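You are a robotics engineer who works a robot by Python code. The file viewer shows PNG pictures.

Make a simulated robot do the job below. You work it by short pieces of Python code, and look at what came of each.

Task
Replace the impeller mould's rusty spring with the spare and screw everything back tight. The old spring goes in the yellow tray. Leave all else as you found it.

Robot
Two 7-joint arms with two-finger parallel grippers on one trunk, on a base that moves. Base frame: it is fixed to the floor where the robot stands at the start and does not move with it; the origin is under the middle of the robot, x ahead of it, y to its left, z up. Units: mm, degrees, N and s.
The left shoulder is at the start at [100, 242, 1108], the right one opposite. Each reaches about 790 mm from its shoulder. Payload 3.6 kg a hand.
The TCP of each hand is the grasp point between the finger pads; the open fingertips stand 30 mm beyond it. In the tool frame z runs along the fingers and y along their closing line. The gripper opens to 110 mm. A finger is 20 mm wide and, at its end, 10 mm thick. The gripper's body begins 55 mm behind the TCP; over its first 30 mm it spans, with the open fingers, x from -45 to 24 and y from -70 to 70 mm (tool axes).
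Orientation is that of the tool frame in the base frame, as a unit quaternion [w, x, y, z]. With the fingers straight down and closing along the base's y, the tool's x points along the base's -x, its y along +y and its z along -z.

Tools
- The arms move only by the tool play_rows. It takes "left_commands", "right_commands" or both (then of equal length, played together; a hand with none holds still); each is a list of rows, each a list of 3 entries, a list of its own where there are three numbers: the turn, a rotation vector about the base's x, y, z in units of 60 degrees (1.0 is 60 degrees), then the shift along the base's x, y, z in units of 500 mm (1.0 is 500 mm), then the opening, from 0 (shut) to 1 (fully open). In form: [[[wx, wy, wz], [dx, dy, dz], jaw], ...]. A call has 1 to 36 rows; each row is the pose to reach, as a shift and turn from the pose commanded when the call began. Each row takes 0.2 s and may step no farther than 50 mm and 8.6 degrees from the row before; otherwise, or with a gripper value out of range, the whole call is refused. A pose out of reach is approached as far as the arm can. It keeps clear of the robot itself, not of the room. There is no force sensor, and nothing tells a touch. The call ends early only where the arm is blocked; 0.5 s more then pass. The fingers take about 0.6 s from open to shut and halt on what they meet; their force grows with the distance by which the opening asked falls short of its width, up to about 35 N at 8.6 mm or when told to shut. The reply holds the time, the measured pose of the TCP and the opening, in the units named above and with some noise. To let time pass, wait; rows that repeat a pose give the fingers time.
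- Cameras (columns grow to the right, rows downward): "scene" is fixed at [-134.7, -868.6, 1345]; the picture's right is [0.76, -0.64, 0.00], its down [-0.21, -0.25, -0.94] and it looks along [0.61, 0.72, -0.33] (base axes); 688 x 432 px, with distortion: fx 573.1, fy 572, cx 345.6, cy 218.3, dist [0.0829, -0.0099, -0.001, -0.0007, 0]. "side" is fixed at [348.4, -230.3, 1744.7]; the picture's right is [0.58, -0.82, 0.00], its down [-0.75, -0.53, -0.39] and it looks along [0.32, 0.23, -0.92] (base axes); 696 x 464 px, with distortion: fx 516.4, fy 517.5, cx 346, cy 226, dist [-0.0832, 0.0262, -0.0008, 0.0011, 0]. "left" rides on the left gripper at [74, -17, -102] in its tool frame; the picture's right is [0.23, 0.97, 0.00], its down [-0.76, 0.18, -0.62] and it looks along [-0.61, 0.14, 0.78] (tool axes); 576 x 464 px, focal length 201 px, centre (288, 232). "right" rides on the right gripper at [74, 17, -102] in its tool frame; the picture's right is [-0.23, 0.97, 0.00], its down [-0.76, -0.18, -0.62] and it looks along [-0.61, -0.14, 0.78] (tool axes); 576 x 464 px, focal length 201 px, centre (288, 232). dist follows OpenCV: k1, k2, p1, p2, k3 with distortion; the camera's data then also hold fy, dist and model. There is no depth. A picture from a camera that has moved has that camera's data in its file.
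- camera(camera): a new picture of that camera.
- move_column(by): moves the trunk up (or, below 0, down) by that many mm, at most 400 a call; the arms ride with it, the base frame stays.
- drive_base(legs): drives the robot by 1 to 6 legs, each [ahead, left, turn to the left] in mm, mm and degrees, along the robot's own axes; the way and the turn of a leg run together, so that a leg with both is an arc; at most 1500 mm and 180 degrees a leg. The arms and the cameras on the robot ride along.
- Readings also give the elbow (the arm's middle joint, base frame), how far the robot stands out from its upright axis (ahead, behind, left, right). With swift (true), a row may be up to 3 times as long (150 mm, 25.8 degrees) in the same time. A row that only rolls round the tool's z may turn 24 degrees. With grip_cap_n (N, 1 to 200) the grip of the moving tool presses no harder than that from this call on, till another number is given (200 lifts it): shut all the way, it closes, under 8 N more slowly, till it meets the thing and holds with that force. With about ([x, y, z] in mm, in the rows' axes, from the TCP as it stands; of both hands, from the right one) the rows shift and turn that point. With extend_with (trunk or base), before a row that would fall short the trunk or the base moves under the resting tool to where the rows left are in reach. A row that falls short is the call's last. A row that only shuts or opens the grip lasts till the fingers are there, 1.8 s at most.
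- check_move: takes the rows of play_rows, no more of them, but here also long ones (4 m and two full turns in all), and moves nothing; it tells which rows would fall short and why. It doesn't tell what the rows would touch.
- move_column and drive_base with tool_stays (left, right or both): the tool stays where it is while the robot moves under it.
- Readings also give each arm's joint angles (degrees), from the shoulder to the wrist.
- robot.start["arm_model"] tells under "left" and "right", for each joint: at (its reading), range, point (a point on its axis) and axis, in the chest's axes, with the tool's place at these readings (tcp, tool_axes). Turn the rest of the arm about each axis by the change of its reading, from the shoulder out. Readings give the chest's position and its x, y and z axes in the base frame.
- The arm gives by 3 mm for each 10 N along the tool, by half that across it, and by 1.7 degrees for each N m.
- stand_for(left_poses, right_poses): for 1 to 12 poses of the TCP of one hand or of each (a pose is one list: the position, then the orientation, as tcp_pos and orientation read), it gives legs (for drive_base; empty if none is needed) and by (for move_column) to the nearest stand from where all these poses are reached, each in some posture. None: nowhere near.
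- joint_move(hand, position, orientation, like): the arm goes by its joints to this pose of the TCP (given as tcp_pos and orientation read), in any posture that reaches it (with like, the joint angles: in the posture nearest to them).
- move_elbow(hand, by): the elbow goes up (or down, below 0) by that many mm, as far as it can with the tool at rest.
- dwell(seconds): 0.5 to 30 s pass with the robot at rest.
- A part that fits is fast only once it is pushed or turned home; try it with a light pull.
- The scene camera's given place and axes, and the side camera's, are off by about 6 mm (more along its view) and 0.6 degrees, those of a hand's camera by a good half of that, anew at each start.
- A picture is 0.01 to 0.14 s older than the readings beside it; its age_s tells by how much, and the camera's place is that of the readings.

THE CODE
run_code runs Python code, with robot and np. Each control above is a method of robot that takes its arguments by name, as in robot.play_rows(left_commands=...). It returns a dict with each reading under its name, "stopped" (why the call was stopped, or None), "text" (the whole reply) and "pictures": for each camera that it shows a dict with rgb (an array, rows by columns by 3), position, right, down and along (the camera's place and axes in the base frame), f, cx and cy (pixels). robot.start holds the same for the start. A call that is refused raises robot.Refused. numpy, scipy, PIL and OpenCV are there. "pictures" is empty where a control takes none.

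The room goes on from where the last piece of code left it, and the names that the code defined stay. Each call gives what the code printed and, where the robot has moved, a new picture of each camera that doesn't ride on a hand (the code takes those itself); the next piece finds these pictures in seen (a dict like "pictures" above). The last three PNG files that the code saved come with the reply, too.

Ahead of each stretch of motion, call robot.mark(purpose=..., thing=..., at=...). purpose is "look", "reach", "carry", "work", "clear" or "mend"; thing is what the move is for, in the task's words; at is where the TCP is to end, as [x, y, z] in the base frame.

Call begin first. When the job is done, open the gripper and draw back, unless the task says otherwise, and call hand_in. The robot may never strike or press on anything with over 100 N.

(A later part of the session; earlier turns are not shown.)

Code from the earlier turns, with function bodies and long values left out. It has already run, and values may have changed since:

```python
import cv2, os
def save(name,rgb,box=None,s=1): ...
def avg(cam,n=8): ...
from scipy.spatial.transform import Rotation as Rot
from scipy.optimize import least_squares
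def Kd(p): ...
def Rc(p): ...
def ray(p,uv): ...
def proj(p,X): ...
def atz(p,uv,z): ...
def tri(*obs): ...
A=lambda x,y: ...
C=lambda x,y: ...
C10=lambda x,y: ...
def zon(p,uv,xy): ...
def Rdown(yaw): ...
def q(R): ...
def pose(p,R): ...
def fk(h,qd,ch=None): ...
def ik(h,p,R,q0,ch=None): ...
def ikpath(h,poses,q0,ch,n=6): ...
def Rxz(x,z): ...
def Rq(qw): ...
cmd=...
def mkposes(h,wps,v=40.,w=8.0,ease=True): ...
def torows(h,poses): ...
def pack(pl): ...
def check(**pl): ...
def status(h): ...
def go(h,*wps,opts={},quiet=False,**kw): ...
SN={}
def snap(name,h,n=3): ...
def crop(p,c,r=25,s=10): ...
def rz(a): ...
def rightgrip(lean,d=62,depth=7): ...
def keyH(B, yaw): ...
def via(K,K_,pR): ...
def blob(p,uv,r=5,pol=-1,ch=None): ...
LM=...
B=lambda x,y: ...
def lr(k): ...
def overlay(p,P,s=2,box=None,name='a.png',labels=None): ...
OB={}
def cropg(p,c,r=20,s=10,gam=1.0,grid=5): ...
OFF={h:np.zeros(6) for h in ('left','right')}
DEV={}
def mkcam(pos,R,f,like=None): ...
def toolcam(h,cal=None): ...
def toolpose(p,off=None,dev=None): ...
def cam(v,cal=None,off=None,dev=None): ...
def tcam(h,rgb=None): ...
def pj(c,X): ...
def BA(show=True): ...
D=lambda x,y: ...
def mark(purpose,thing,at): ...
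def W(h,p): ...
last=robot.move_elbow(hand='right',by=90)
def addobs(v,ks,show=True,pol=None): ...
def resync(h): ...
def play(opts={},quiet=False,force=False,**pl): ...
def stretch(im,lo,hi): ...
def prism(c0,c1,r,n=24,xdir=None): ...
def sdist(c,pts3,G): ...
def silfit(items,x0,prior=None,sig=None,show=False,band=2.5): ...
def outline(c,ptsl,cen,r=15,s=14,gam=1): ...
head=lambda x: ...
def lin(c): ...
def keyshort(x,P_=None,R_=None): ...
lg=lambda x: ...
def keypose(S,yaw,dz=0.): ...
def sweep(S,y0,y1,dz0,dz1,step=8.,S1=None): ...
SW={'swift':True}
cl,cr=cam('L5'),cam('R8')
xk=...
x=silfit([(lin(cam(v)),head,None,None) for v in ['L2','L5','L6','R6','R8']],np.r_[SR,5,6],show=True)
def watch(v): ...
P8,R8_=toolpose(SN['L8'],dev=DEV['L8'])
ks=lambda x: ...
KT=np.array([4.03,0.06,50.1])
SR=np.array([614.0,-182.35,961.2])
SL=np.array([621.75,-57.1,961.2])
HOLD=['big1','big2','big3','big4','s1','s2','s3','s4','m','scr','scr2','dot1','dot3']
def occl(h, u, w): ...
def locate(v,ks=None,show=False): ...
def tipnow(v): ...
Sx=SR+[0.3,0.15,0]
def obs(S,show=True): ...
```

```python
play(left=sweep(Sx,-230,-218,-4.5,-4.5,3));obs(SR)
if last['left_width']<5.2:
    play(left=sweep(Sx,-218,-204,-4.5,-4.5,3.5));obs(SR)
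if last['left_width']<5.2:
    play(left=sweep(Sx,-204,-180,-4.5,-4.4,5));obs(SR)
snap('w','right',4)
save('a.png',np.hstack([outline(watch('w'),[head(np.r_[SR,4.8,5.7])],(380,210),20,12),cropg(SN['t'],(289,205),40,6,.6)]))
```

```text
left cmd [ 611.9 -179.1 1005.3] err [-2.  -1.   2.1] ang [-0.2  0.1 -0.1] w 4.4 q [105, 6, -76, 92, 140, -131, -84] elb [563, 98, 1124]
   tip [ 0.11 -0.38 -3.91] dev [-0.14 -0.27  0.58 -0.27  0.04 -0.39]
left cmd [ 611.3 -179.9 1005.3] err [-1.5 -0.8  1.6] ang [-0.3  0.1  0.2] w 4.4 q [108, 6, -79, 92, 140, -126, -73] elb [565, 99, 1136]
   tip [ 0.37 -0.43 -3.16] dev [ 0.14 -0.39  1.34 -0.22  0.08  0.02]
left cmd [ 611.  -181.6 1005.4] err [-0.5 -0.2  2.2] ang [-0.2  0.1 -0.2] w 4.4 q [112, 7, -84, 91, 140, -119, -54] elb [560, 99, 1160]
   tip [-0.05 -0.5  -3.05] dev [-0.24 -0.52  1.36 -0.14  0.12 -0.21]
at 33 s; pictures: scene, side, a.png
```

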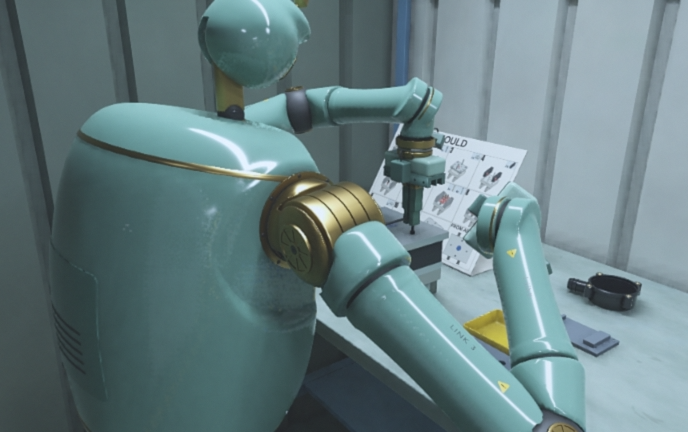

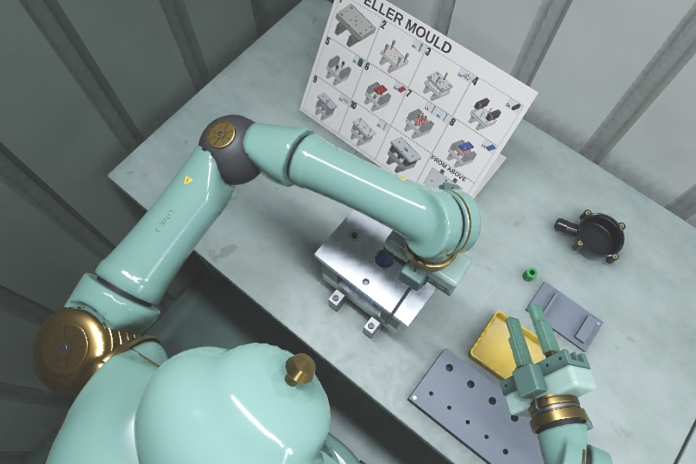

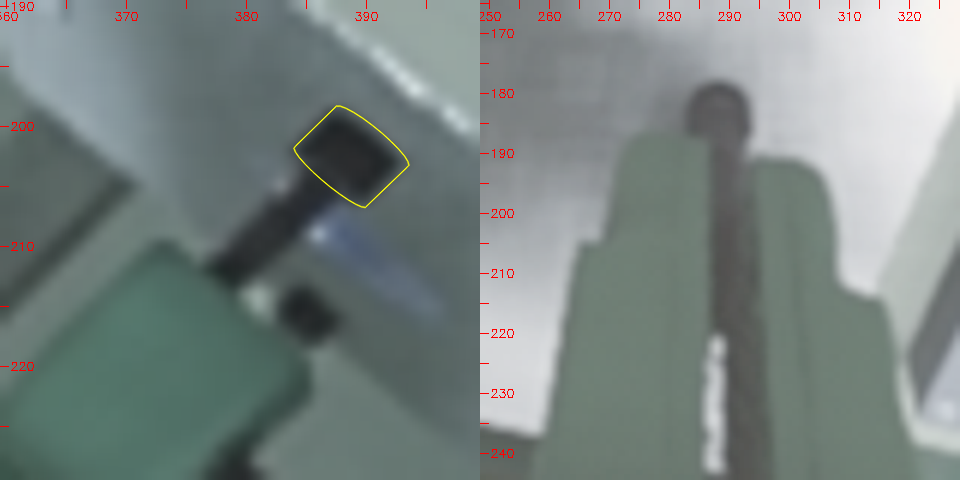

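```python
play(SW,left=sweep(Sx,-180,-60,-4.2,-3.7,12));obs(SR)
play(SW,left=sweep(Sx,-60,60,-3.7,-3.2,12));obs(SR)
snap('w','right',4)
save('a.png',np.hstack([outline(watch('w'),[head(np.r_[SR,4.8,5.7])],(380,210),20,12),cropg(SN['t'],(289,205),40,6,.6)]))
```

```text
left cmd [ 617.  -185.2 1006.1] err [-0.8 -1.9  0.8] ang [ 0.3 -0.   0.3] w 4.4 q [133, 3, -110, 89, 148, -90, 43] elb [524, 82, 1255]
   tip [ 0.39  0.26 -2.78] dev [ 0.03 -0.09  0.9   0.24 -0.09  0.21]
left cmd [ 617.1 -178.2 1006.6] err [-0.9 -2.   1.1] ang [-0.2 -0.3  0.4] w 4.4 q [143, 0, -121, 91, 156, -78, 152] elb [497, 69, 1296]
few 0
   tip [ 0.3   0.15 -3.2 ] dev [0. 0. 0. 0. 0. 0.]
at 38 s; pictures: scene, side, a.png
```

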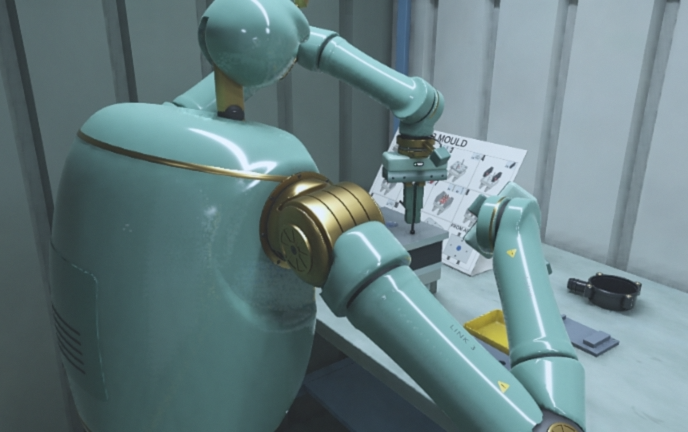

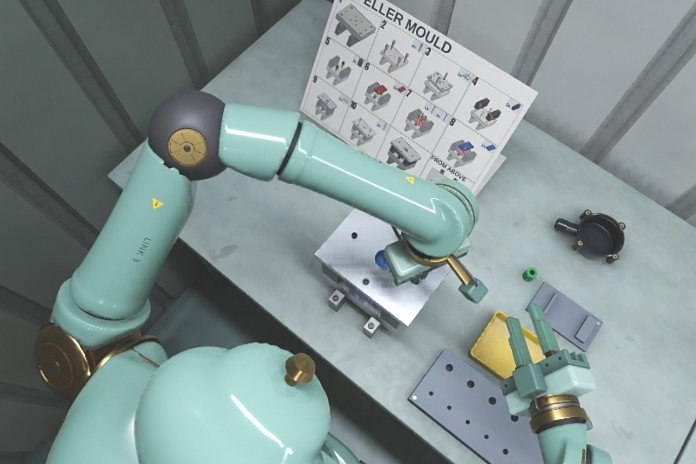

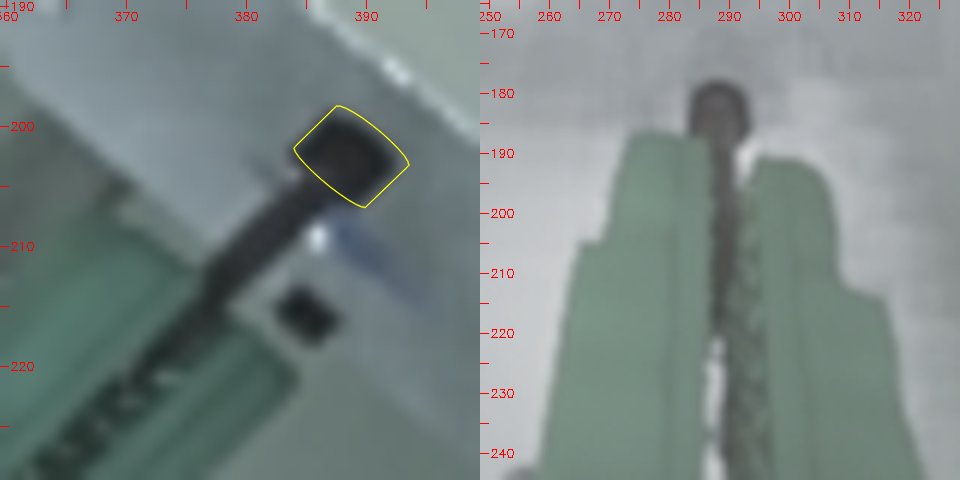

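```python
def headz(S,z0,v='w',n=6,mask=None):
    snap(v,'right',n);c=lin(watch(v))
    x=silfit([(c,lambda x:prism([S[0]+x[1],S[1],x[0]],[S[0]+x[1],S[1],x[0]-5.5],4.7),mask,None)],[z0,0])
    return x
def headz_img(S,z0,v):
    return silfit([(lin(watch(v)),lambda x:prism([S[0]+x[1],S[1],x[0]],[S[0]+x[1],S[1],x[0]-5.5],4.7),None,None)],[z0,0])
print(headz_img(SR,961.2,'R8'),headz_img(SR,961.2,'R10'),headz_img(SL,961.2,'R8'))
play(SW,left=[keypose(Sx,60,dz) for dz in (1,6)]+sweep(Sx,60,-300,7,7,22))
obs(SR);print(headz(SR,962))
save('a.png',np.hstack([outline(watch('w'),[head(np.r_[SR,4.8,5.7])],(380,210),20,12),cropg(SN['t'],(289,185),20,12,.6)]))
```

```text
[961.03   0.04] [961.3    0.35] [960.8   -0.28]
left cmd [ 617.1 -178.2 1016.8] err [-0.6 -0.6  1.5] ang [-0.1  0.1  0. ] w 4.4 q [99, 3, -67, 90, 146, -148, -155] elb [563, 84, 1101]
few 0
   tip [0.3  0.15 7.  ] dev [0. 0. 0. 0. 0. 0.]
[961.42   0.45]
at 42 s; pictures: scene, side, a.png
```

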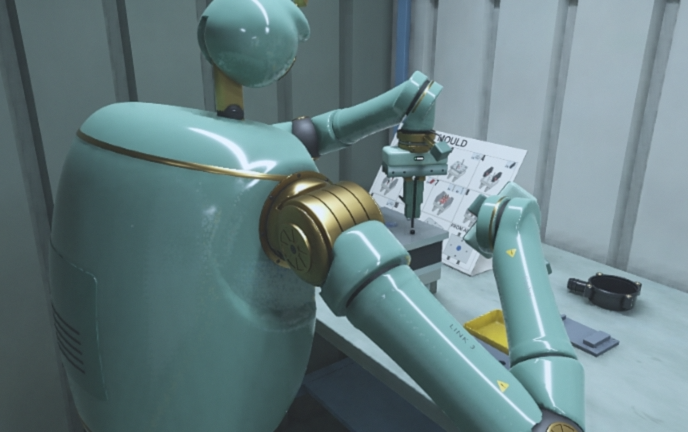

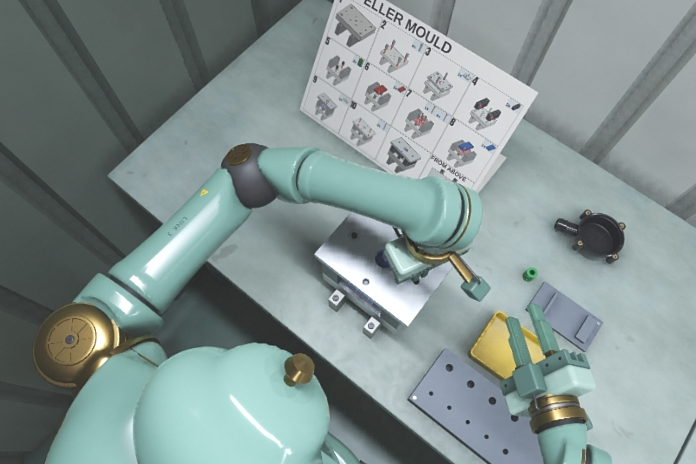

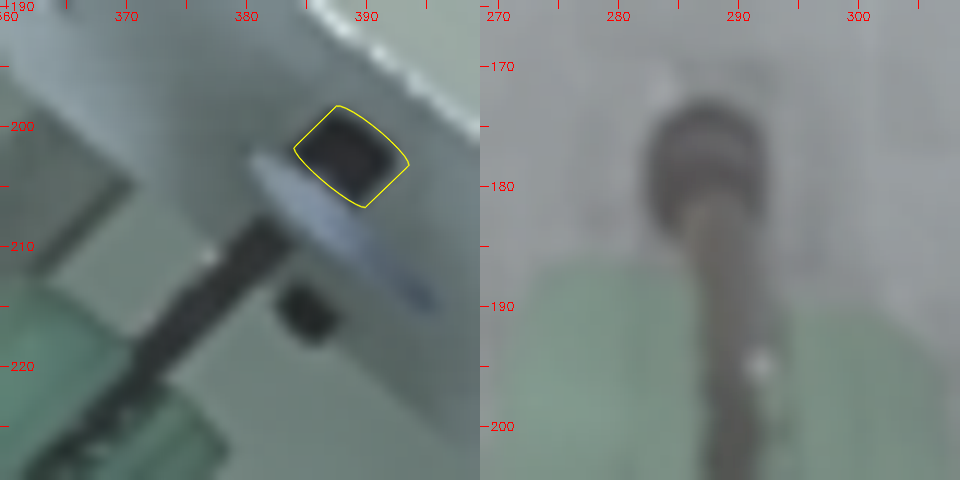

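```python
def gray(p): return cv2.cvtColor(p['rgb'],cv2.COLOR_RGB2GRAY).astype(np.float32)
def shift_to(ref,p,box):
    a=gray(ref);b=gray(p);x0,y0,x1,y1=box
    M=np.float32([[1,0,x0],[0,1,y0]])
    _,M=cv2.findTransformECC(a[y0:y1,x0:x1].copy(),b,M,cv2.MOTION_TRANSLATION,(3,100,1e-6),None,3)
    return M[:,2]-[x0,y0]
def watch(v):
    c=dict(cam('R8'));c['rgb']=SN[v]['rgb'];d=shift_to(SN['R8'],SN[v],(385,140,470,190));c['cx']+=d[0];c['cy']+=d[1];c['shift']=d;return c
def headfit(c,S,z0):
    fn=lambda x:np.vstack([prism([S[0]+x[1],S[1],x[0]],[S[0]+x[1],S[1],x[0]-5.5],4.7)])
    # leave out the underside where the shank may show
    ax=pj(c,[[S[0],S[1],z0-2.7],[S[0],S[1],z0-8]]);a=(ax[1]-ax[0])/np.linalg.norm(ax[1]-ax[0])
    return silfit([(lin(c),fn,lambda G:(G-ax[0])@a<0.8,None)],[z0,0],band=2)
for v in ('R8','R9','R10','w'):
    c=watch(v);print(v,c['shift'],headfit(c,SR,961.3),headfit(c,SL,961.3))
def aim(v,S,zrel):
    """offset (world xy) of the screw head from the key tip; zrel = head top below the tip"""
    c=tcam('left',SN[v]['rgb']);c['hand']='left'
    fn=lambda x:prism(KT+[x[0],x[1],zrel],KT+[x[0],x[1],zrel+5.5],4.7)
    x=silfit([(lin(c),fn,lambda G:(G[:,1]<180)|((np.abs(G[:,0]-288.6)>4.2)&(G[:,1]<184.5)),None)],[0,0],band=2)
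    return x,SN[v]['cmd'][1].apply([x[0],x[1],0])[:2]
print(aim('t',SR,6.3),aim('L7',SR,12.1),aim('L8',SR,8.3))
c=watch('w');print('key',silfit([(lin(c),lambda x:prism([SR[0]+x[1],SR[1],x[0]],[SR[0]+x[1],SR[1],x[0]+12],2.5),lambda G:(G[:,0]>376),None)],[968,0],band=1.8))
```

```text
R8 [-0.04 -0.04] [961.18  -0.12] [960.73  -0.36]
R9 [1.59 1.91] [961.25   3.11] [950.94   5.7 ]
R10 [0.87 0.89] [961.13   1.91] [960.88   2.37]
w [-0.15 -0.01] [961.38   0.29] [960.68  -0.07]
(array([ 0.28, -1.07]), array([ 0.79, -0.78])) (array([0.06, 0.14]), array([ 0.08, -0.13])) (array([ 0.57, -1.26]), array([1.37, 0.13]))
key [968.46  -0.58]
at 42 s; pictures: none, as the robot has not moved
```

```python
def watch(v):
    c=dict(cam('R8'));c['rgb']=SN[v]['rgb'];return c
S1=Sx+[0.75,-0.5,0]
play(left=[keypose(S1,-300,dz) for dz in (4,1.5,0,-1.5,-3,-3.8)])
snap('t','left',3);snap('w','right',3)
a=np.hstack([outline(watch('w'),[head(np.r_[SR,4.8,5.7])],(380,210),20,9),cropg(SN['t'],(289,185),20,9,.6)])
play(SW,left=sweep(S1,-300,-240,-3.8,-3.7,10,Sx));obs(SR)
play(SW,left=sweep(Sx,-240,60,-3.7,-3.0,15,SR))
play(SW,left=[keypose(SR,60,dz) for dz in (1,6)]+sweep(SR,60,-300,8,8,22,S1))
snap('t','left',3);snap('w','right',6);c=watch('w');print(headfit(c,SR,961.5),headfit(c,SL,961.3),aim('t',SR,7))
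b=np.hstack([outline(watch('w'),[head(np.r_[SR,4.8,5.7])],(380,210),20,9),cropg(SN['t'],(289,185),20,9,.6)])
save('a.png',np.hstack([a,b]))
```

```text
left cmd [ 617.8 -178.7 1006. ] err [-1.7 -1.2  1.6] ang [-0.1  0.1  0. ] w 4.4 q [98, 3, -67, 90, 145, -148, -155] elb [564, 85, 1089]
left cmd [ 613.  -178.1 1006.1] err [-0.7  0.1  3.5] ang [-0.2 -0.1  0.3] w 4.4 q [108, 7, -79, 92, 140, -126, -109] elb [564, 101, 1140]
   tip [ 0.15 -0.23 -3.78] dev [-0.16 -0.03 -0.1  -0.4  -0.01  0.15]
left cmd [ 616.8 -178.3 1006.8] err [ 0.1 -0.3  2.4] ang [-0.1  0.1  0. ] w 4.4 q [143, 0, -121, 90, 156, -79, 152] elb [498, 66, 1298]
left cmd [ 617.8 -178.7 1017.8] err [-0.9 -0.1  0.7] ang [0.  0.2 0. ] w 4.4 q [99, 3, -67, 89, 147, -149, -154] elb [562, 82, 1100]
[962.94   0.34] [961.15   0.11] (array([-0.32,  0.55]), array([-0.31,  0.55]))
at 54 s; pictures: scene, side, a.png
```

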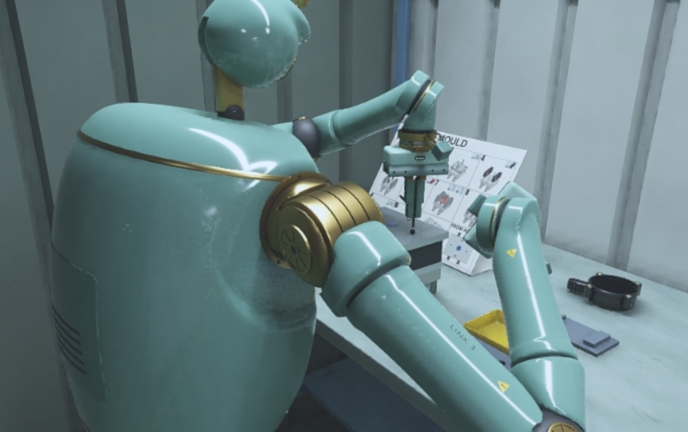

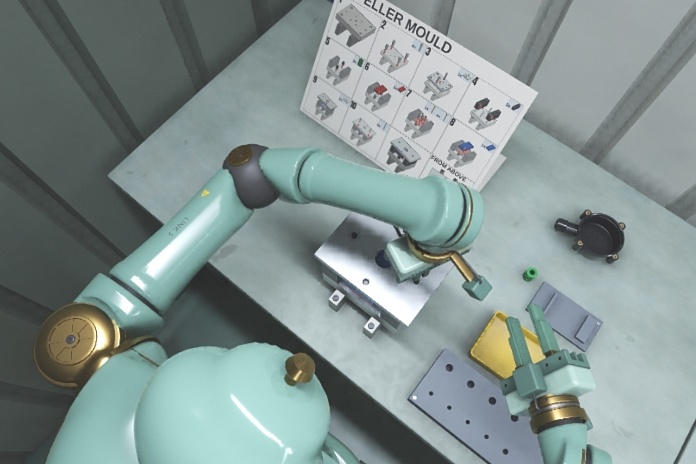

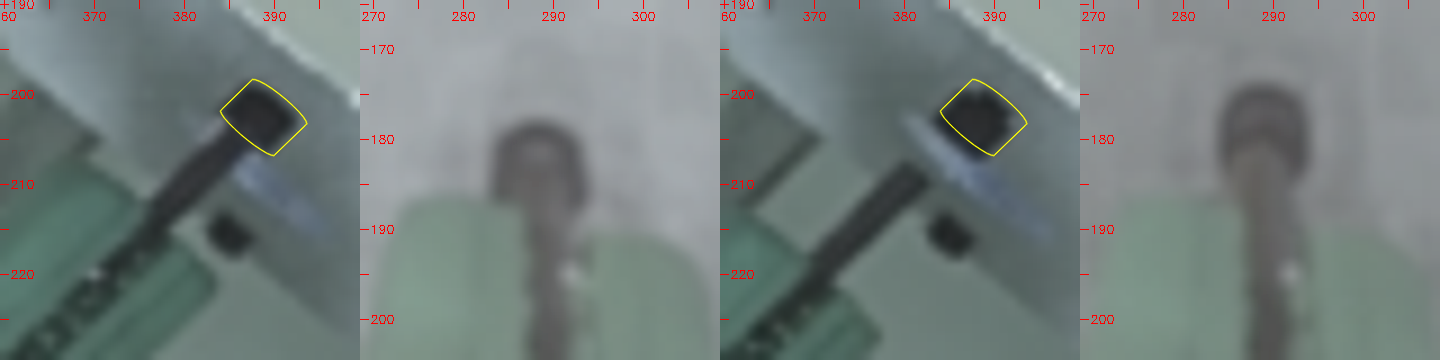

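```python
def unscrew_stroke(S,rise,Sa,y0=-300,y1=60):
    """key hovers at y0 over Sa; rise = head height above its seat"""
    hz=cmd['left'][0][2]-keypose(S,y0,0)[0][2]
    snap('t','left',3);x,d=aim('t',S,hz-rise)
    d=np.clip(d,-1.2,1.2)*0.8;Sb=np.array(Sa,float)+[d[0],d[1],0]
    play(quiet=True,left=[keypose(Sb,y0,rise+dz) for dz in (3,0.8,-1.2,-3,-3.9)])
    e=np.array(last['left_tcp_pos'])-cmd['left'][0]-OFF['left'][:3]
    print('  aim',d.round(2),'in err',e.round(1))
    t=(y1-y0)/360
    play(SW,quiet=True,left=sweep(Sb,y0,y0+60,rise-3.9,rise-3.75,12,S)+sweep(S,y0+60,y1,rise-3.75,rise-3.9+t,18))
    print('  end',status('left')[5:90])
    return Sb
def windback(S,rise,Sa,y1=60,y0=-300):
    play(SW,quiet=True,left=[keypose(S,y1,rise+dz) for dz in (0.5,5)]+sweep(S,y1,y0,rise+6.5,rise+6.5,22,Sa))
def rises(zR,zL):
    snap('w','right',6);c=watch('w');a=headfit(c,SR,961.2+zR);b=headfit(c,SL,961.2+zL);return a[0]-961.2,b[0]-960.75
rise=1.5;turnsR=660;Sa=S1
for i in range(3):
    Sa=unscrew_stroke(SR,rise,Sa);turnsR+=360
    windback(SR,rise+1,Sa)
    a,b=rises(rise+1,0);new=a-b;print(turnsR,'rise',round(a,2),round(b,2),round(new,2))
    done=new-rise<0.45;rise=new
    if done: break
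save('a.png',np.hstack([outline(watch('w'),[head(np.r_[SR,4.8,5.7])],(380,210),20,9),cropg(SN['t'],(289,185),20,9,.6)]))
```

```text
aim [-0.3   0.27] in err [ 0.4 -0.1 -0.2]
  end cmd [ 616.8 -178.3 1008.4] err [-0.5 -0.6  2. ] ang [-0.2 -0.1  0.2] w 4.4 q [143, 0,
1020 rise 2.57 0.4 2.17
  aim [-0.49 -0.63] in err [-0.3  1.2  0.5]
  end cmd [ 616.8 -178.3 1009.1] err [ 0.  -1.   3.3] ang [-0.1 -0.2  0.3] w 4.4 q [143, 0,
1380 rise 3.48 -0.2 3.68
  aim [-0.14 -0.96] in err [-1.2  0.5  3.4]
  end cmd [ 616.8 -178.3 1010.6] err [-1.1  0.4  2.1] ang [-0.4 -0.1  0.2] w 4.4 q [143, 1,
1740 rise 4.77 -0.2 4.97
at 85 s; pictures: scene, side, a.png
```

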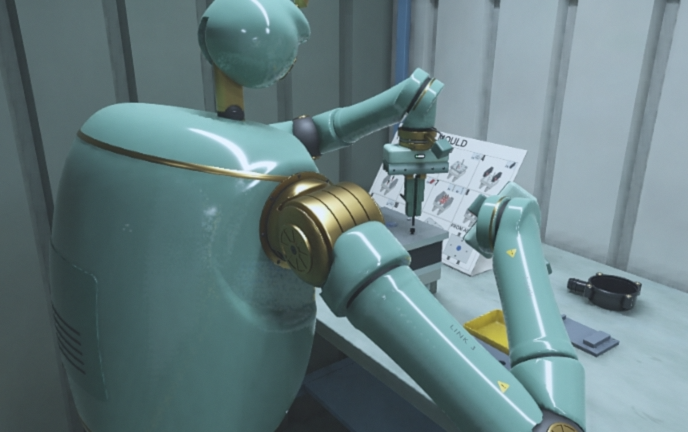

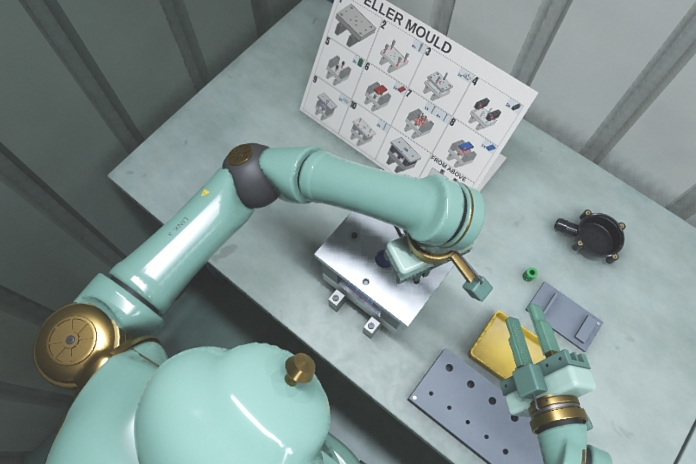

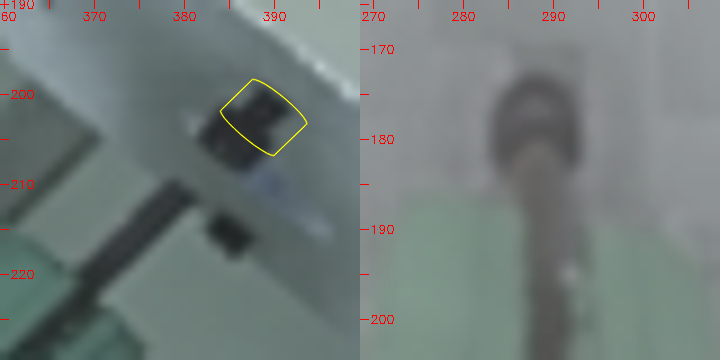

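```python
def unscrew_stroke(S,rise,Sa,Sgood,y0=-300,y1=60):
    hz=cmd['left'][0][2]-keypose(S,y0,0)[0][2]
    snap('t','left',3);x,d=aim('t',S,hz-rise)
    ty=Rdown(y0).apply([0,1,0]);Sb=np.array(Sgood,float)
    want=(np.array(Sa)-Sb)@ty+np.clip(x[1],-1.5,1.5); Sb=Sb+ty*want*0.7
    play(quiet=True,left=[keypose(Sb,y0,rise+dz) for dz in (3,0.8,-1.2,-3,-3.9)])
    e=np.array(last['left_tcp_pos'])-cmd['left'][0]-OFF['left'][:3]
    t=(y1-y0)/360
    play(SW,quiet=True,left=sweep(Sb,y0,y0+60,rise-3.9,rise-3.75,12,S)+sweep(S,y0+60,y1,rise-3.75,rise-3.9+t,18))
    e2=np.array(last['left_tcp_pos'])-cmd['left'][0]-OFF['left'][:3]
    print('  aim',x.round(2),round(want,2),'in err',e.round(1),'end err',e2.round(1),last['left_width'])
    return Sb
SgR=Sx+[0.45,-0.3,0];rise=4.8
for i in range(3):
    Sa=unscrew_stroke(SR,rise,Sa,SgR);turnsR+=360
    windback(SR,rise+1,Sa)
    a,b=rises(rise+1,0);new=a-b*0.5;print(turnsR,'rise',round(a,2),round(b,2),round(new,2))
    done=new-rise<0.5;rise=new
    if done: break
save('a.png',np.hstack([outline(watch('w'),[head(np.r_[SR,4.8,5.7])],(380,210),20,9),cropg(SN['t'],(289,185),20,9,.6)]))
```

```text
aim [-0.2  0.1] -0.12 in err [-1.9  0.1  0.8] end err [-0.4  0.9  0.2] 4.4
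2100 rise 5.23 0.41 5.03
at 95 s; pictures: scene, side, a.png
```

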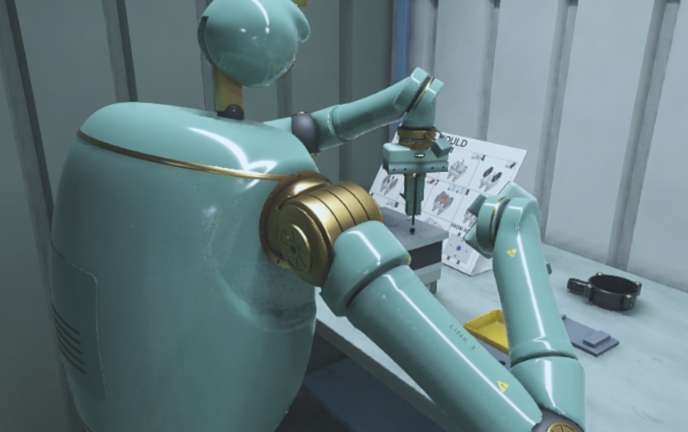

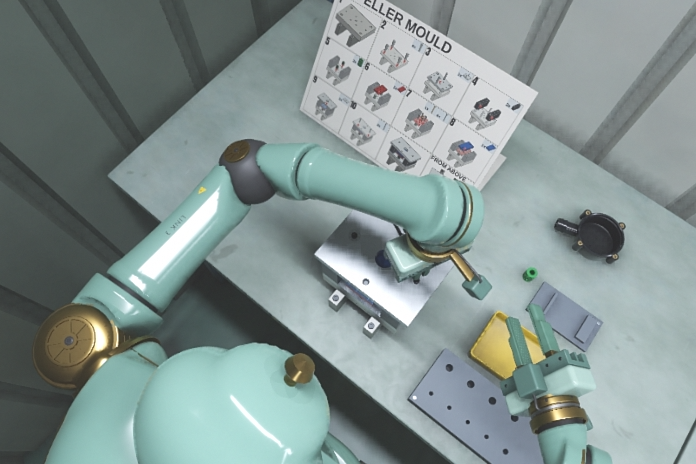

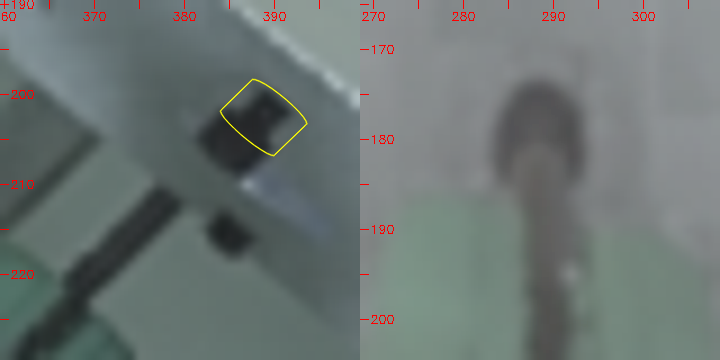

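```python
def spacer_shift(p,ref=None):
    ref=ref or SN['R8']
    def nm(p):
        g=gray(p);d=np.median(g[160:180,410:440]);return np.clip((g-d)/40,0,1).astype(np.float32)
    a,b=nm(ref),nm(p)
    mask=np.zeros(a.shape,np.uint8);poly=np.array([[362,152],[392,123],[496,186],[455,224]]);cv2.polylines(mask,[poly],True,1,7)
    ys,xs=np.nonzero(mask)
    from scipy.ndimage import map_coordinates,gaussian_filter
    a=gaussian_filter(a,1);b=gaussian_filter(b,1)
    s=least_squares(lambda d:map_coordinates(b,[ys+d[1],xs+d[0]],order=1)-a[ys,xs],[0.01,0.01],loss='soft_l1',f_scale=.1,diff_step=None)
    return s.x
def watch(v):
    c=dict(cam('R8'));c['rgb']=SN[v]['rgb'];d=spacer_shift(SN[v]);c['cx']+=d[0];c['cy']+=d[1];c['shift']=d;return c
for v,z in (('R8',0),('R9',0),('R10',0),('w',5)):
    c=watch(v);print(v,c['shift'],headfit(c,SR,961.3+z),headfit(c,SL,961.3))
SN['w2100']=SN['w']
```

```text
R8 [ 0. -0.] [961.17  -0.04] [960.72  -0.25]
R9 [-0.46  0.53] [961.02   0.07] [960.3    0.09]
R10 [-0.36  0.04] [960.99   0.06] [952.97  -0.65]
w [-0.45 -0.07] [966.15  -0.08] [960.77  -0.23]
at 95 s; pictures: none, as the robot has not moved
```

```python
def rises(zR,zL):
    snap('w','right',6);c=watch('w');a=headfit(c,SR,961.2+zR);b=headfit(c,SL,961.2+zL);return round(a[0]-961.06,2),round(b[0]-960.7,2)
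rise=5.1
Sa=unscrew_stroke(SR,rise,Sa,SgR);turnsR+=360
play(SW,quiet=True,left=[keypose(SR,60,rise+dz) for dz in (1,6,10)])
print(rises(5.5,0))
save('a.png',np.hstack([outline(watch('w'),[head(np.r_[SR,4.8,5.7])],(380,210),20,9),outline(watch('w2100'),[head(np.r_[SR,4.8,5.7])],(380,210),20,9)]))
```

```text
aim [2.19 0.2 ] 0.12 in err [-0.8  1.1 -0.4] end err [-1.4 -1.1  1.5] 4.4
(np.float64(4.69), np.float64(0.16))
at 102 s; pictures: scene, side, a.png
```

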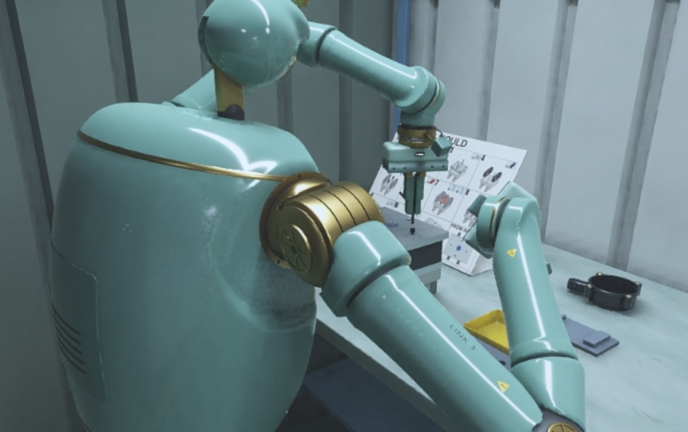

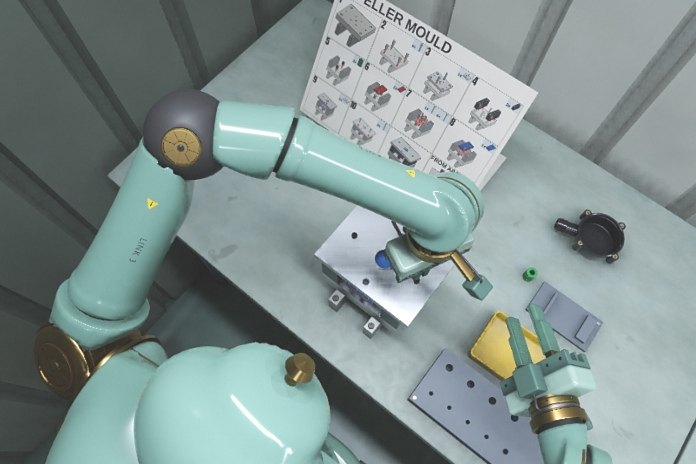

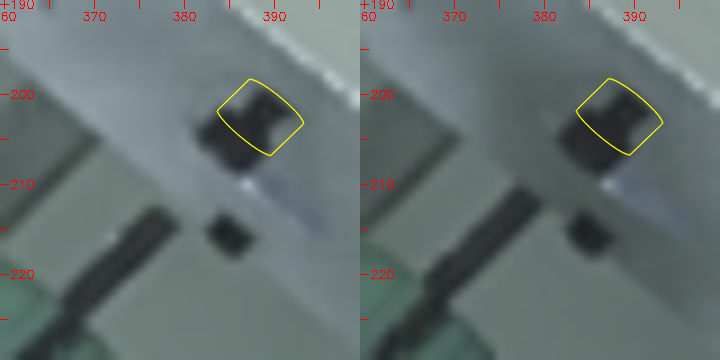

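```python
mark('carry','hex key to left screw',keypose(SL,-300,6)[0])
SgL=SL+[0.6,-0.1,0]
play(SW,left=sweep(SR,60,-300,15,7,20,SgL))
snap('L9','left',6);snap('w','right',4)
print(aim('L9',SL,7))
c=watch('w');print('key',silfit([(lin(c),lambda x:prism([SL[0]+x[1],SL[1],x[0]],[SL[0]+x[1],SL[1],x[0]+12],2.5),lambda G:(G[:,0]>375),None)],[968,0],band=1.5),headfit(c,SL,961.2))
save('a.png',np.hstack([outline(watch('w'),[head(np.r_[SL,4.8,5.7])],(380,215),20,9),cropg(SN['L9'],(289,185),20,9,.6),cv2.resize(SN['L9']['rgb'],(447,360))]))
```

```text
left cmd [ 625.1  -53.2 1016.8] err [ 1.2 -0.4  1. ] ang [ 0.   0.2 -0.1] w 4.4 q [99, 25, -66, 104, 151, -146, -162] elb [543, 202, 1103]
(array([1.  , 0.47]), array([-0.9 , -0.63]))
key [968.72   0.42] [960.56  -0.2 ]
at 106 s; pictures: scene, side, a.png
```

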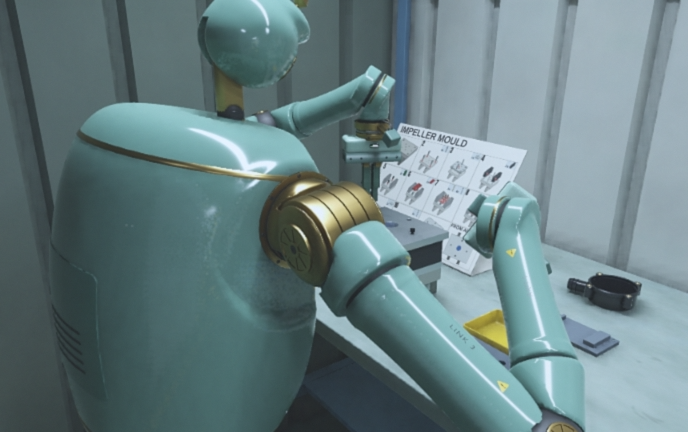

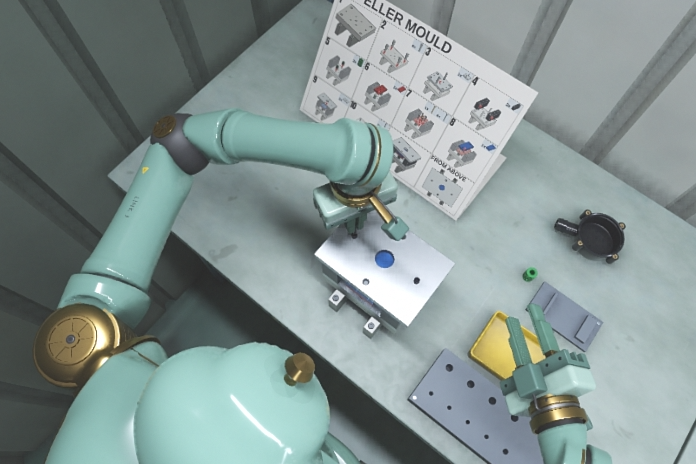

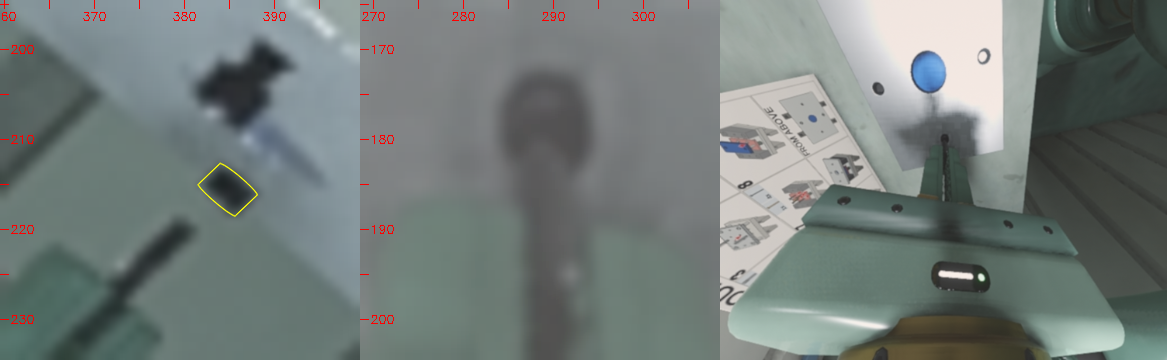

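```python
SgL=SgL+[-0.7,-0.35,0]
mark('work','left screw',keypose(SL,-300,-4)[0])
play(left=[keypose(SgL,-300,dz) for dz in (4,1.5,0,-1.5,-3,-3.8)])
for y0,y1 in ((-300,-285),(-285,-265),(-265,-240)):
    play(left=sweep(SgL,y0,y1,-3.8,-3.8,4))
    if last['left_width']>5.2: break
snap('t','left',3);snap('w','right',4)
save('a.png',np.hstack([outline(watch('w'),[head(np.r_[SL,4.8,5.7])],(380,215),20,9),cropg(SN['t'],(289,185),20,9,.6)]))
```

```text
left cmd [ 624.4  -53.5 1006. ] err [-1.7  0.   1.2] ang [-0.  -0.2  0.3] w 4.4 q [97, 26, -66, 106, 149, -146, -162] elb [545, 205, 1092]
left cmd [ 623.5  -53.1 1006. ] err [-1.4  0.7  2.3] ang [ 0.1 -0.3 -0.4] w 4.4 q [100, 26, -69, 106, 147, -141, -151] elb [544, 208, 1103]
left cmd [ 622.1  -53.  1006. ] err [-1.1 -0.1  1.8] ang [0.3 0.  0.3] w 4.4 q [104, 28, -74, 106, 145, -134, -136] elb [543, 212, 1119]
left cmd [ 620.4  -53.5 1006. ] err [-1.   0.5  1.1] ang [0.2 0.3 0.1] w 4.4 q [108, 28, -80, 106, 143, -126, -116] elb [535, 217, 1138]
at 112 s; pictures: scene, side, a.png
```

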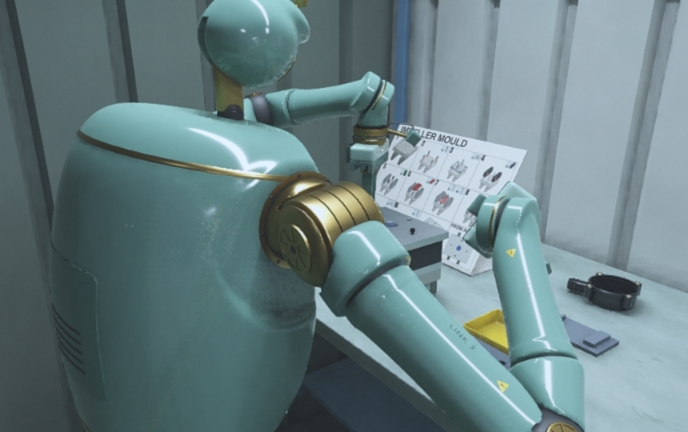

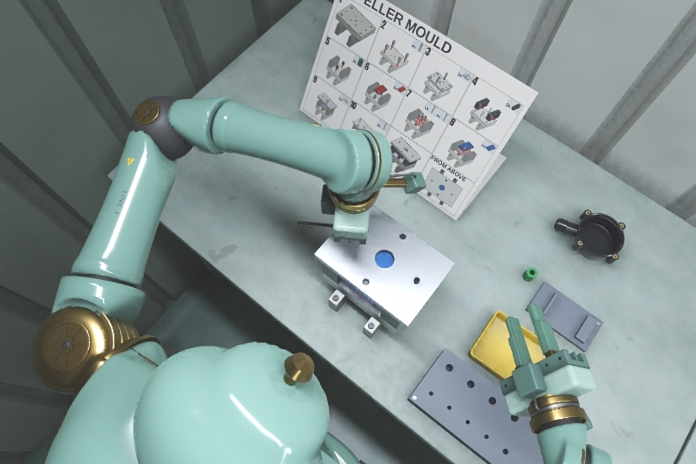

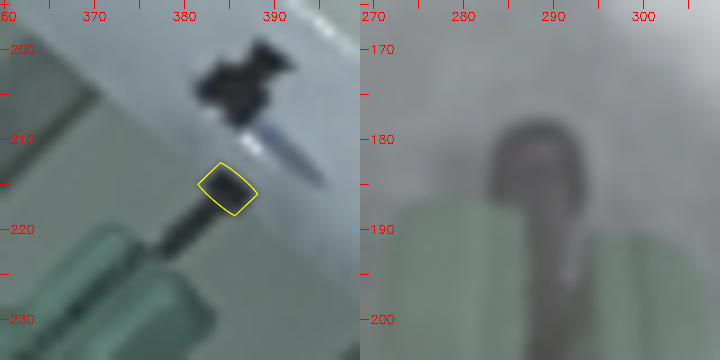

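```python
SLc=SL+[0,-0.2,0]
play(SW,quiet=True,left=sweep(SgL,-240,60,-3.8,-3.0,18,SLc))
rise=0.9;Sa=SgL
for i in range(5):
    windback(SLc,rise,Sa)
    print(i+1,'turns',rises(5,rise))
    Sa=unscrew_stroke(SLc,rise,Sa,SgL)
    rise=min(rise+1,5.0)
play(SW,quiet=True,left=[keypose(SLc,60,rise+dz) for dz in (1,6,12)])
print(rises(5,5))
save('a.png',np.hstack([outline(watch('w'),[head(np.r_[SL,4.8,5.7])],(380,215),20,9)]))
```

```text
1 turns (np.float64(4.61), np.float64(1.1))
  aim [ 0.06 -0.43] -0.43 in err [-1.4  1.5  0.8] end err [-0.3 -0.4  0.4] 4.4
2 turns (np.float64(4.79), np.float64(2.2))
  aim [-0.62 -0.11] -0.41 in err [-0.2  0.7  2.8] end err [-0.7  0.8  2.9] 4.4
3 turns (np.float64(5.0), np.float64(3.34))
  aim [-0.24 -0.37] -0.66 in err [0.8 0.1 3.9] end err [-0.4  0.5  2.1] 4.4
4 turns (np.float64(5.0), np.float64(4.17))
  aim [ 0.15 -0.05] -0.51 in err [-0.5 -0.2  3.7] end err [-0.7 -0.8  2.8] 4.4
5 turns (np.float64(4.83), np.float64(5.32))
  aim [0.4  0.05] -0.31 in err [-1.   0.2  2.6] end err [-1.1 -0.4  1.7] 4.4
(np.float64(4.97), np.float64(4.97))
at 168 s; pictures: scene, side, a.png
```

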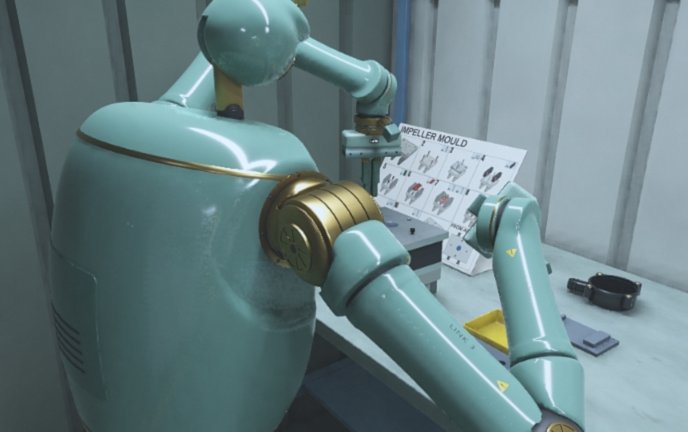

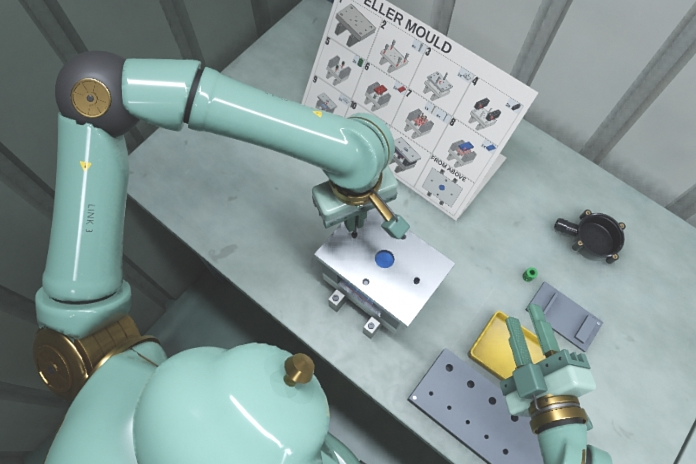

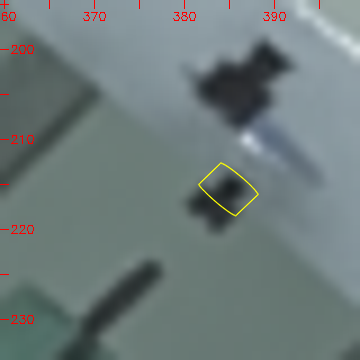

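```python
def camat(h,P_,R_):
    t,Rm,f=toolcam(h);return mkcam(np.array(P_)+R_.apply(t),R_*Rm,f)
T=np.array([[569,-117,950],[668,-123,950],[618,-120,925],[618,-120,1020],[569,-117,1000]])
for P_,yaw,tl in (([620,140,1030],-30,0),([620,140,1030],-30,20),([640,130,1030],-10,25),([640,130,1010],-45,25)):
    R_=Rot.from_euler('x',-tl,degrees=True)*Rdown(yaw);c=camat('left',P_,R_);u=pj(c,T);u2=pj(c,T+[1,0,0])
    print(P_,yaw,tl,c['position'],u.round(0).tolist(),np.linalg.norm(u2-u,axis=1).round(2),check(left=[(np.array(P_,float),R_,0)]))
chest=[np.array(last['chest position']),np.array(last['chest axes']).T]
def jpath(h,P_,R_,qguess,o,vmax=42,wmax=7.5):
    q0=np.array(last[h+'_joint angles']);q1,e=ik(h,np.array(P_,float),R_,qguess)
    F=[fk(h,q0+(q1-q0)*s) for s in np.linspace(0,1,200)]
    d0=cmd[h][0]-F[0][0];r0=(cmd[h][1]*F[0][1].inv()).as_rotvec();d1=np.array(P_)-F[-1][0];r1=(R_*F[-1][1].inv()).as_rotvec()
    S=np.linspace(0,1,200);Ps=[f[0]+d0*(1-s)+d1*s for f,s in zip(F,S)];Rs=[Rot.from_rotvec(r0*(1-s)+r1*s)*f[1] for f,s in zip(F,S)]
    c=np.r_[0,np.cumsum([max(np.linalg.norm(Ps[i+1]-Ps[i])/vmax,np.degrees((Rs[i+1]*Rs[i].inv()).magnitude())/wmax) for i in range(199)])]
    n=int(np.ceil(c[-1]));idx=[min(199,int(np.searchsorted(c,c[-1]*k/n-1e-9))) for k in range(1,n+1)]
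    return [(Ps[i],Rs[i],cmd[h][2]+(o-cmd[h][2])*(k+1)/n) for k,i in enumerate(idx)],q1,e
rp,q1,e=jpath('right',[614,-182,1035],Rdown(-94),[105,18,-80,99,-125,125,-50],30)
print(q1,e,len(rp))
qq=np.array(last['right_joint angles'])
for i,(p_,R_,o) in enumerate(rp):
    qq,e=ik('right',p_,R_,qq)
    if i%3==2 or i==len(rp)-1: print(p_.round(0),R_.as_matrix()[:,2],qq.round(0),round(e,1),fk('right',qq)[2].round(0))
print(check(right=rp))
```

```text
[620, 140, 1030] -30 0 [ 546.45  162.48 1136.78] [[39.0, 200.0], [111.0, 263.0], [95.0, 223.0], [18.0, 283.0], [-18.0, 229.0]] [1.26 0.78 0.89 1.34 1.65] every row is in reach
[620, 140, 1030] -30 20 [ 546.45  197.64 1122.65] [[123.0, 161.0], [168.0, 219.0], [160.0, 184.0], [103.0, 222.0], [85.0, 179.0]] [0.92 0.62 0.71 0.91 1.09] every row is in reach
[640, 130, 1030] -10 25 [ 563.2   171.47 1128.48] [[117.0, 70.0], [148.0, 159.0], [153.0, 117.0], [66.0, 130.0], [61.0, 67.0]] [1.24 0.76 0.89 1.26 1.57] every row is in reach
[640, 130, 1010] -45 25 [ 574.77  212.06 1089.56] [[142.0, 184.0], [194.0, 231.0], [181.0, 199.0], [134.0, 244.0], [111.0, 207.0]] [0.85 0.6  0.68 0.83 0.97] every row is in reach
[ 111.42   17.52  -78.77   98.67 -125.35  128.09  -48.79] 0.00019507680744876033 24
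[ 639. -321. 1018.] [ 0.62  0.69 -0.38] [  38.   57.  -18.  136. -128.   59.   99.] 0.0 [ 351. -647.  960.]
[ 647. -281. 1010.] [ 0.48  0.74 -0.48] [  54.   53.  -33.  130. -124.   67.   76.] 0.0 [ 401. -628.  971.]
[ 646. -244. 1007.] [ 0.34  0.74 -0.58] [  66.   47.  -44.  124. -121.   75.   55.] 0.0 [ 445. -605.  990.]
[ 640. -213. 1007.] [ 0.21  0.69 -0.7 ] [  78.   41.  -53.  119. -119.   83.   35.] 0.0 [ 483. -579. 1017.]
[ 631. -191. 1008.] [ 0.11  0.58 -0.8 ] [  88.   36.  -62.  114. -117.   91.   16.] 0.0 [ 512. -552. 1052.]
[ 623. -179. 1011.] [ 0.04  0.43 -0.9 ] [  98.   30.  -70.  109. -116.   99.   -3.] 0.0 [ 533. -523. 1094.]
[ 617. -176. 1019.] [ 0.01  0.24 -0.97] [ 108.   25.  -78.  104. -114.  107.  -22.] 0.0 [ 543. -494. 1139.]
[ 614. -182. 1035.] [ 0. -0. -1.] [ 119.   18.  -88.   99. -113.  116.  -44.] 0.0 [ 543. -461. 1193.]
every row is in reach
at 168 s; pictures: scene, side
```

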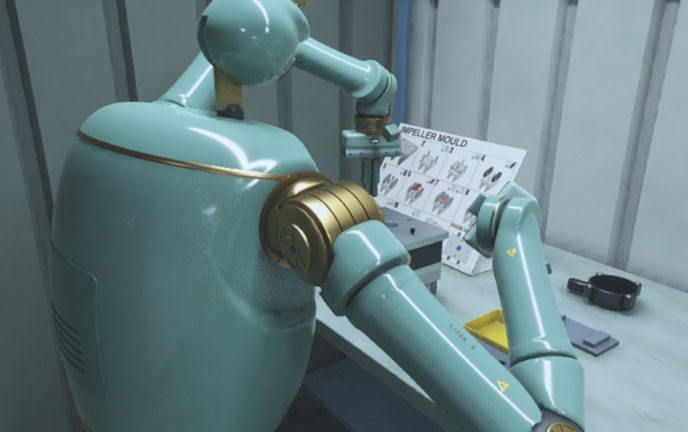

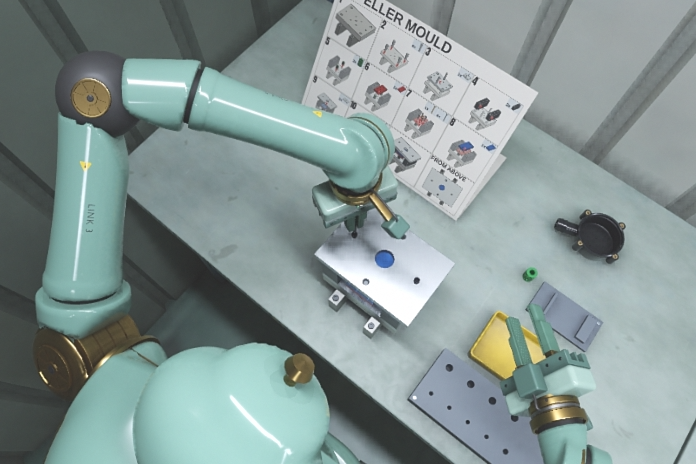

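```python
n=len(rp);rp=[(p+[0,0,25*np.sin(np.pi*(i+1)/n)],R,o) for i,(p,R,o) in enumerate(rp)]
LPARK=(np.array([640,130,1030.]),Rot.from_euler('x',-25,degrees=True)*Rdown(-10))
lp=mkposes('left',[(cmd['left'][0]+[0,20,15],None,0),(LPARK[0],LPARK[1],0)],w=6)
mark('reach','right screw',[614,-182,1035])
play(right=rp,left=lp)
snap('R11','right',6);snap('LP0','left',10)
save('r.png',SN['R11']['rgb'],(0,0,576,300),2);save('l.png',SN['LP0']['rgb'],(0,0,330,260),4)
```

```text
right cmd [ 614. -182. 1035.] err [2.  1.8 0.5] ang [0.  0.3 0.1] w 30.6 q [120, 18, -89, 98, -111, 115, -44] elb [542, -460, 1198]
left cmd [ 640.  130. 1030.] err [-1.7 -0.7  2.1] ang [-0.  -0.1  0.2] w 4.4 q [127, 65, -102, 104, 151, -97, 58] elb [398, 366, 1161]
at 173 s; pictures: scene, side, r.png, l.png
```

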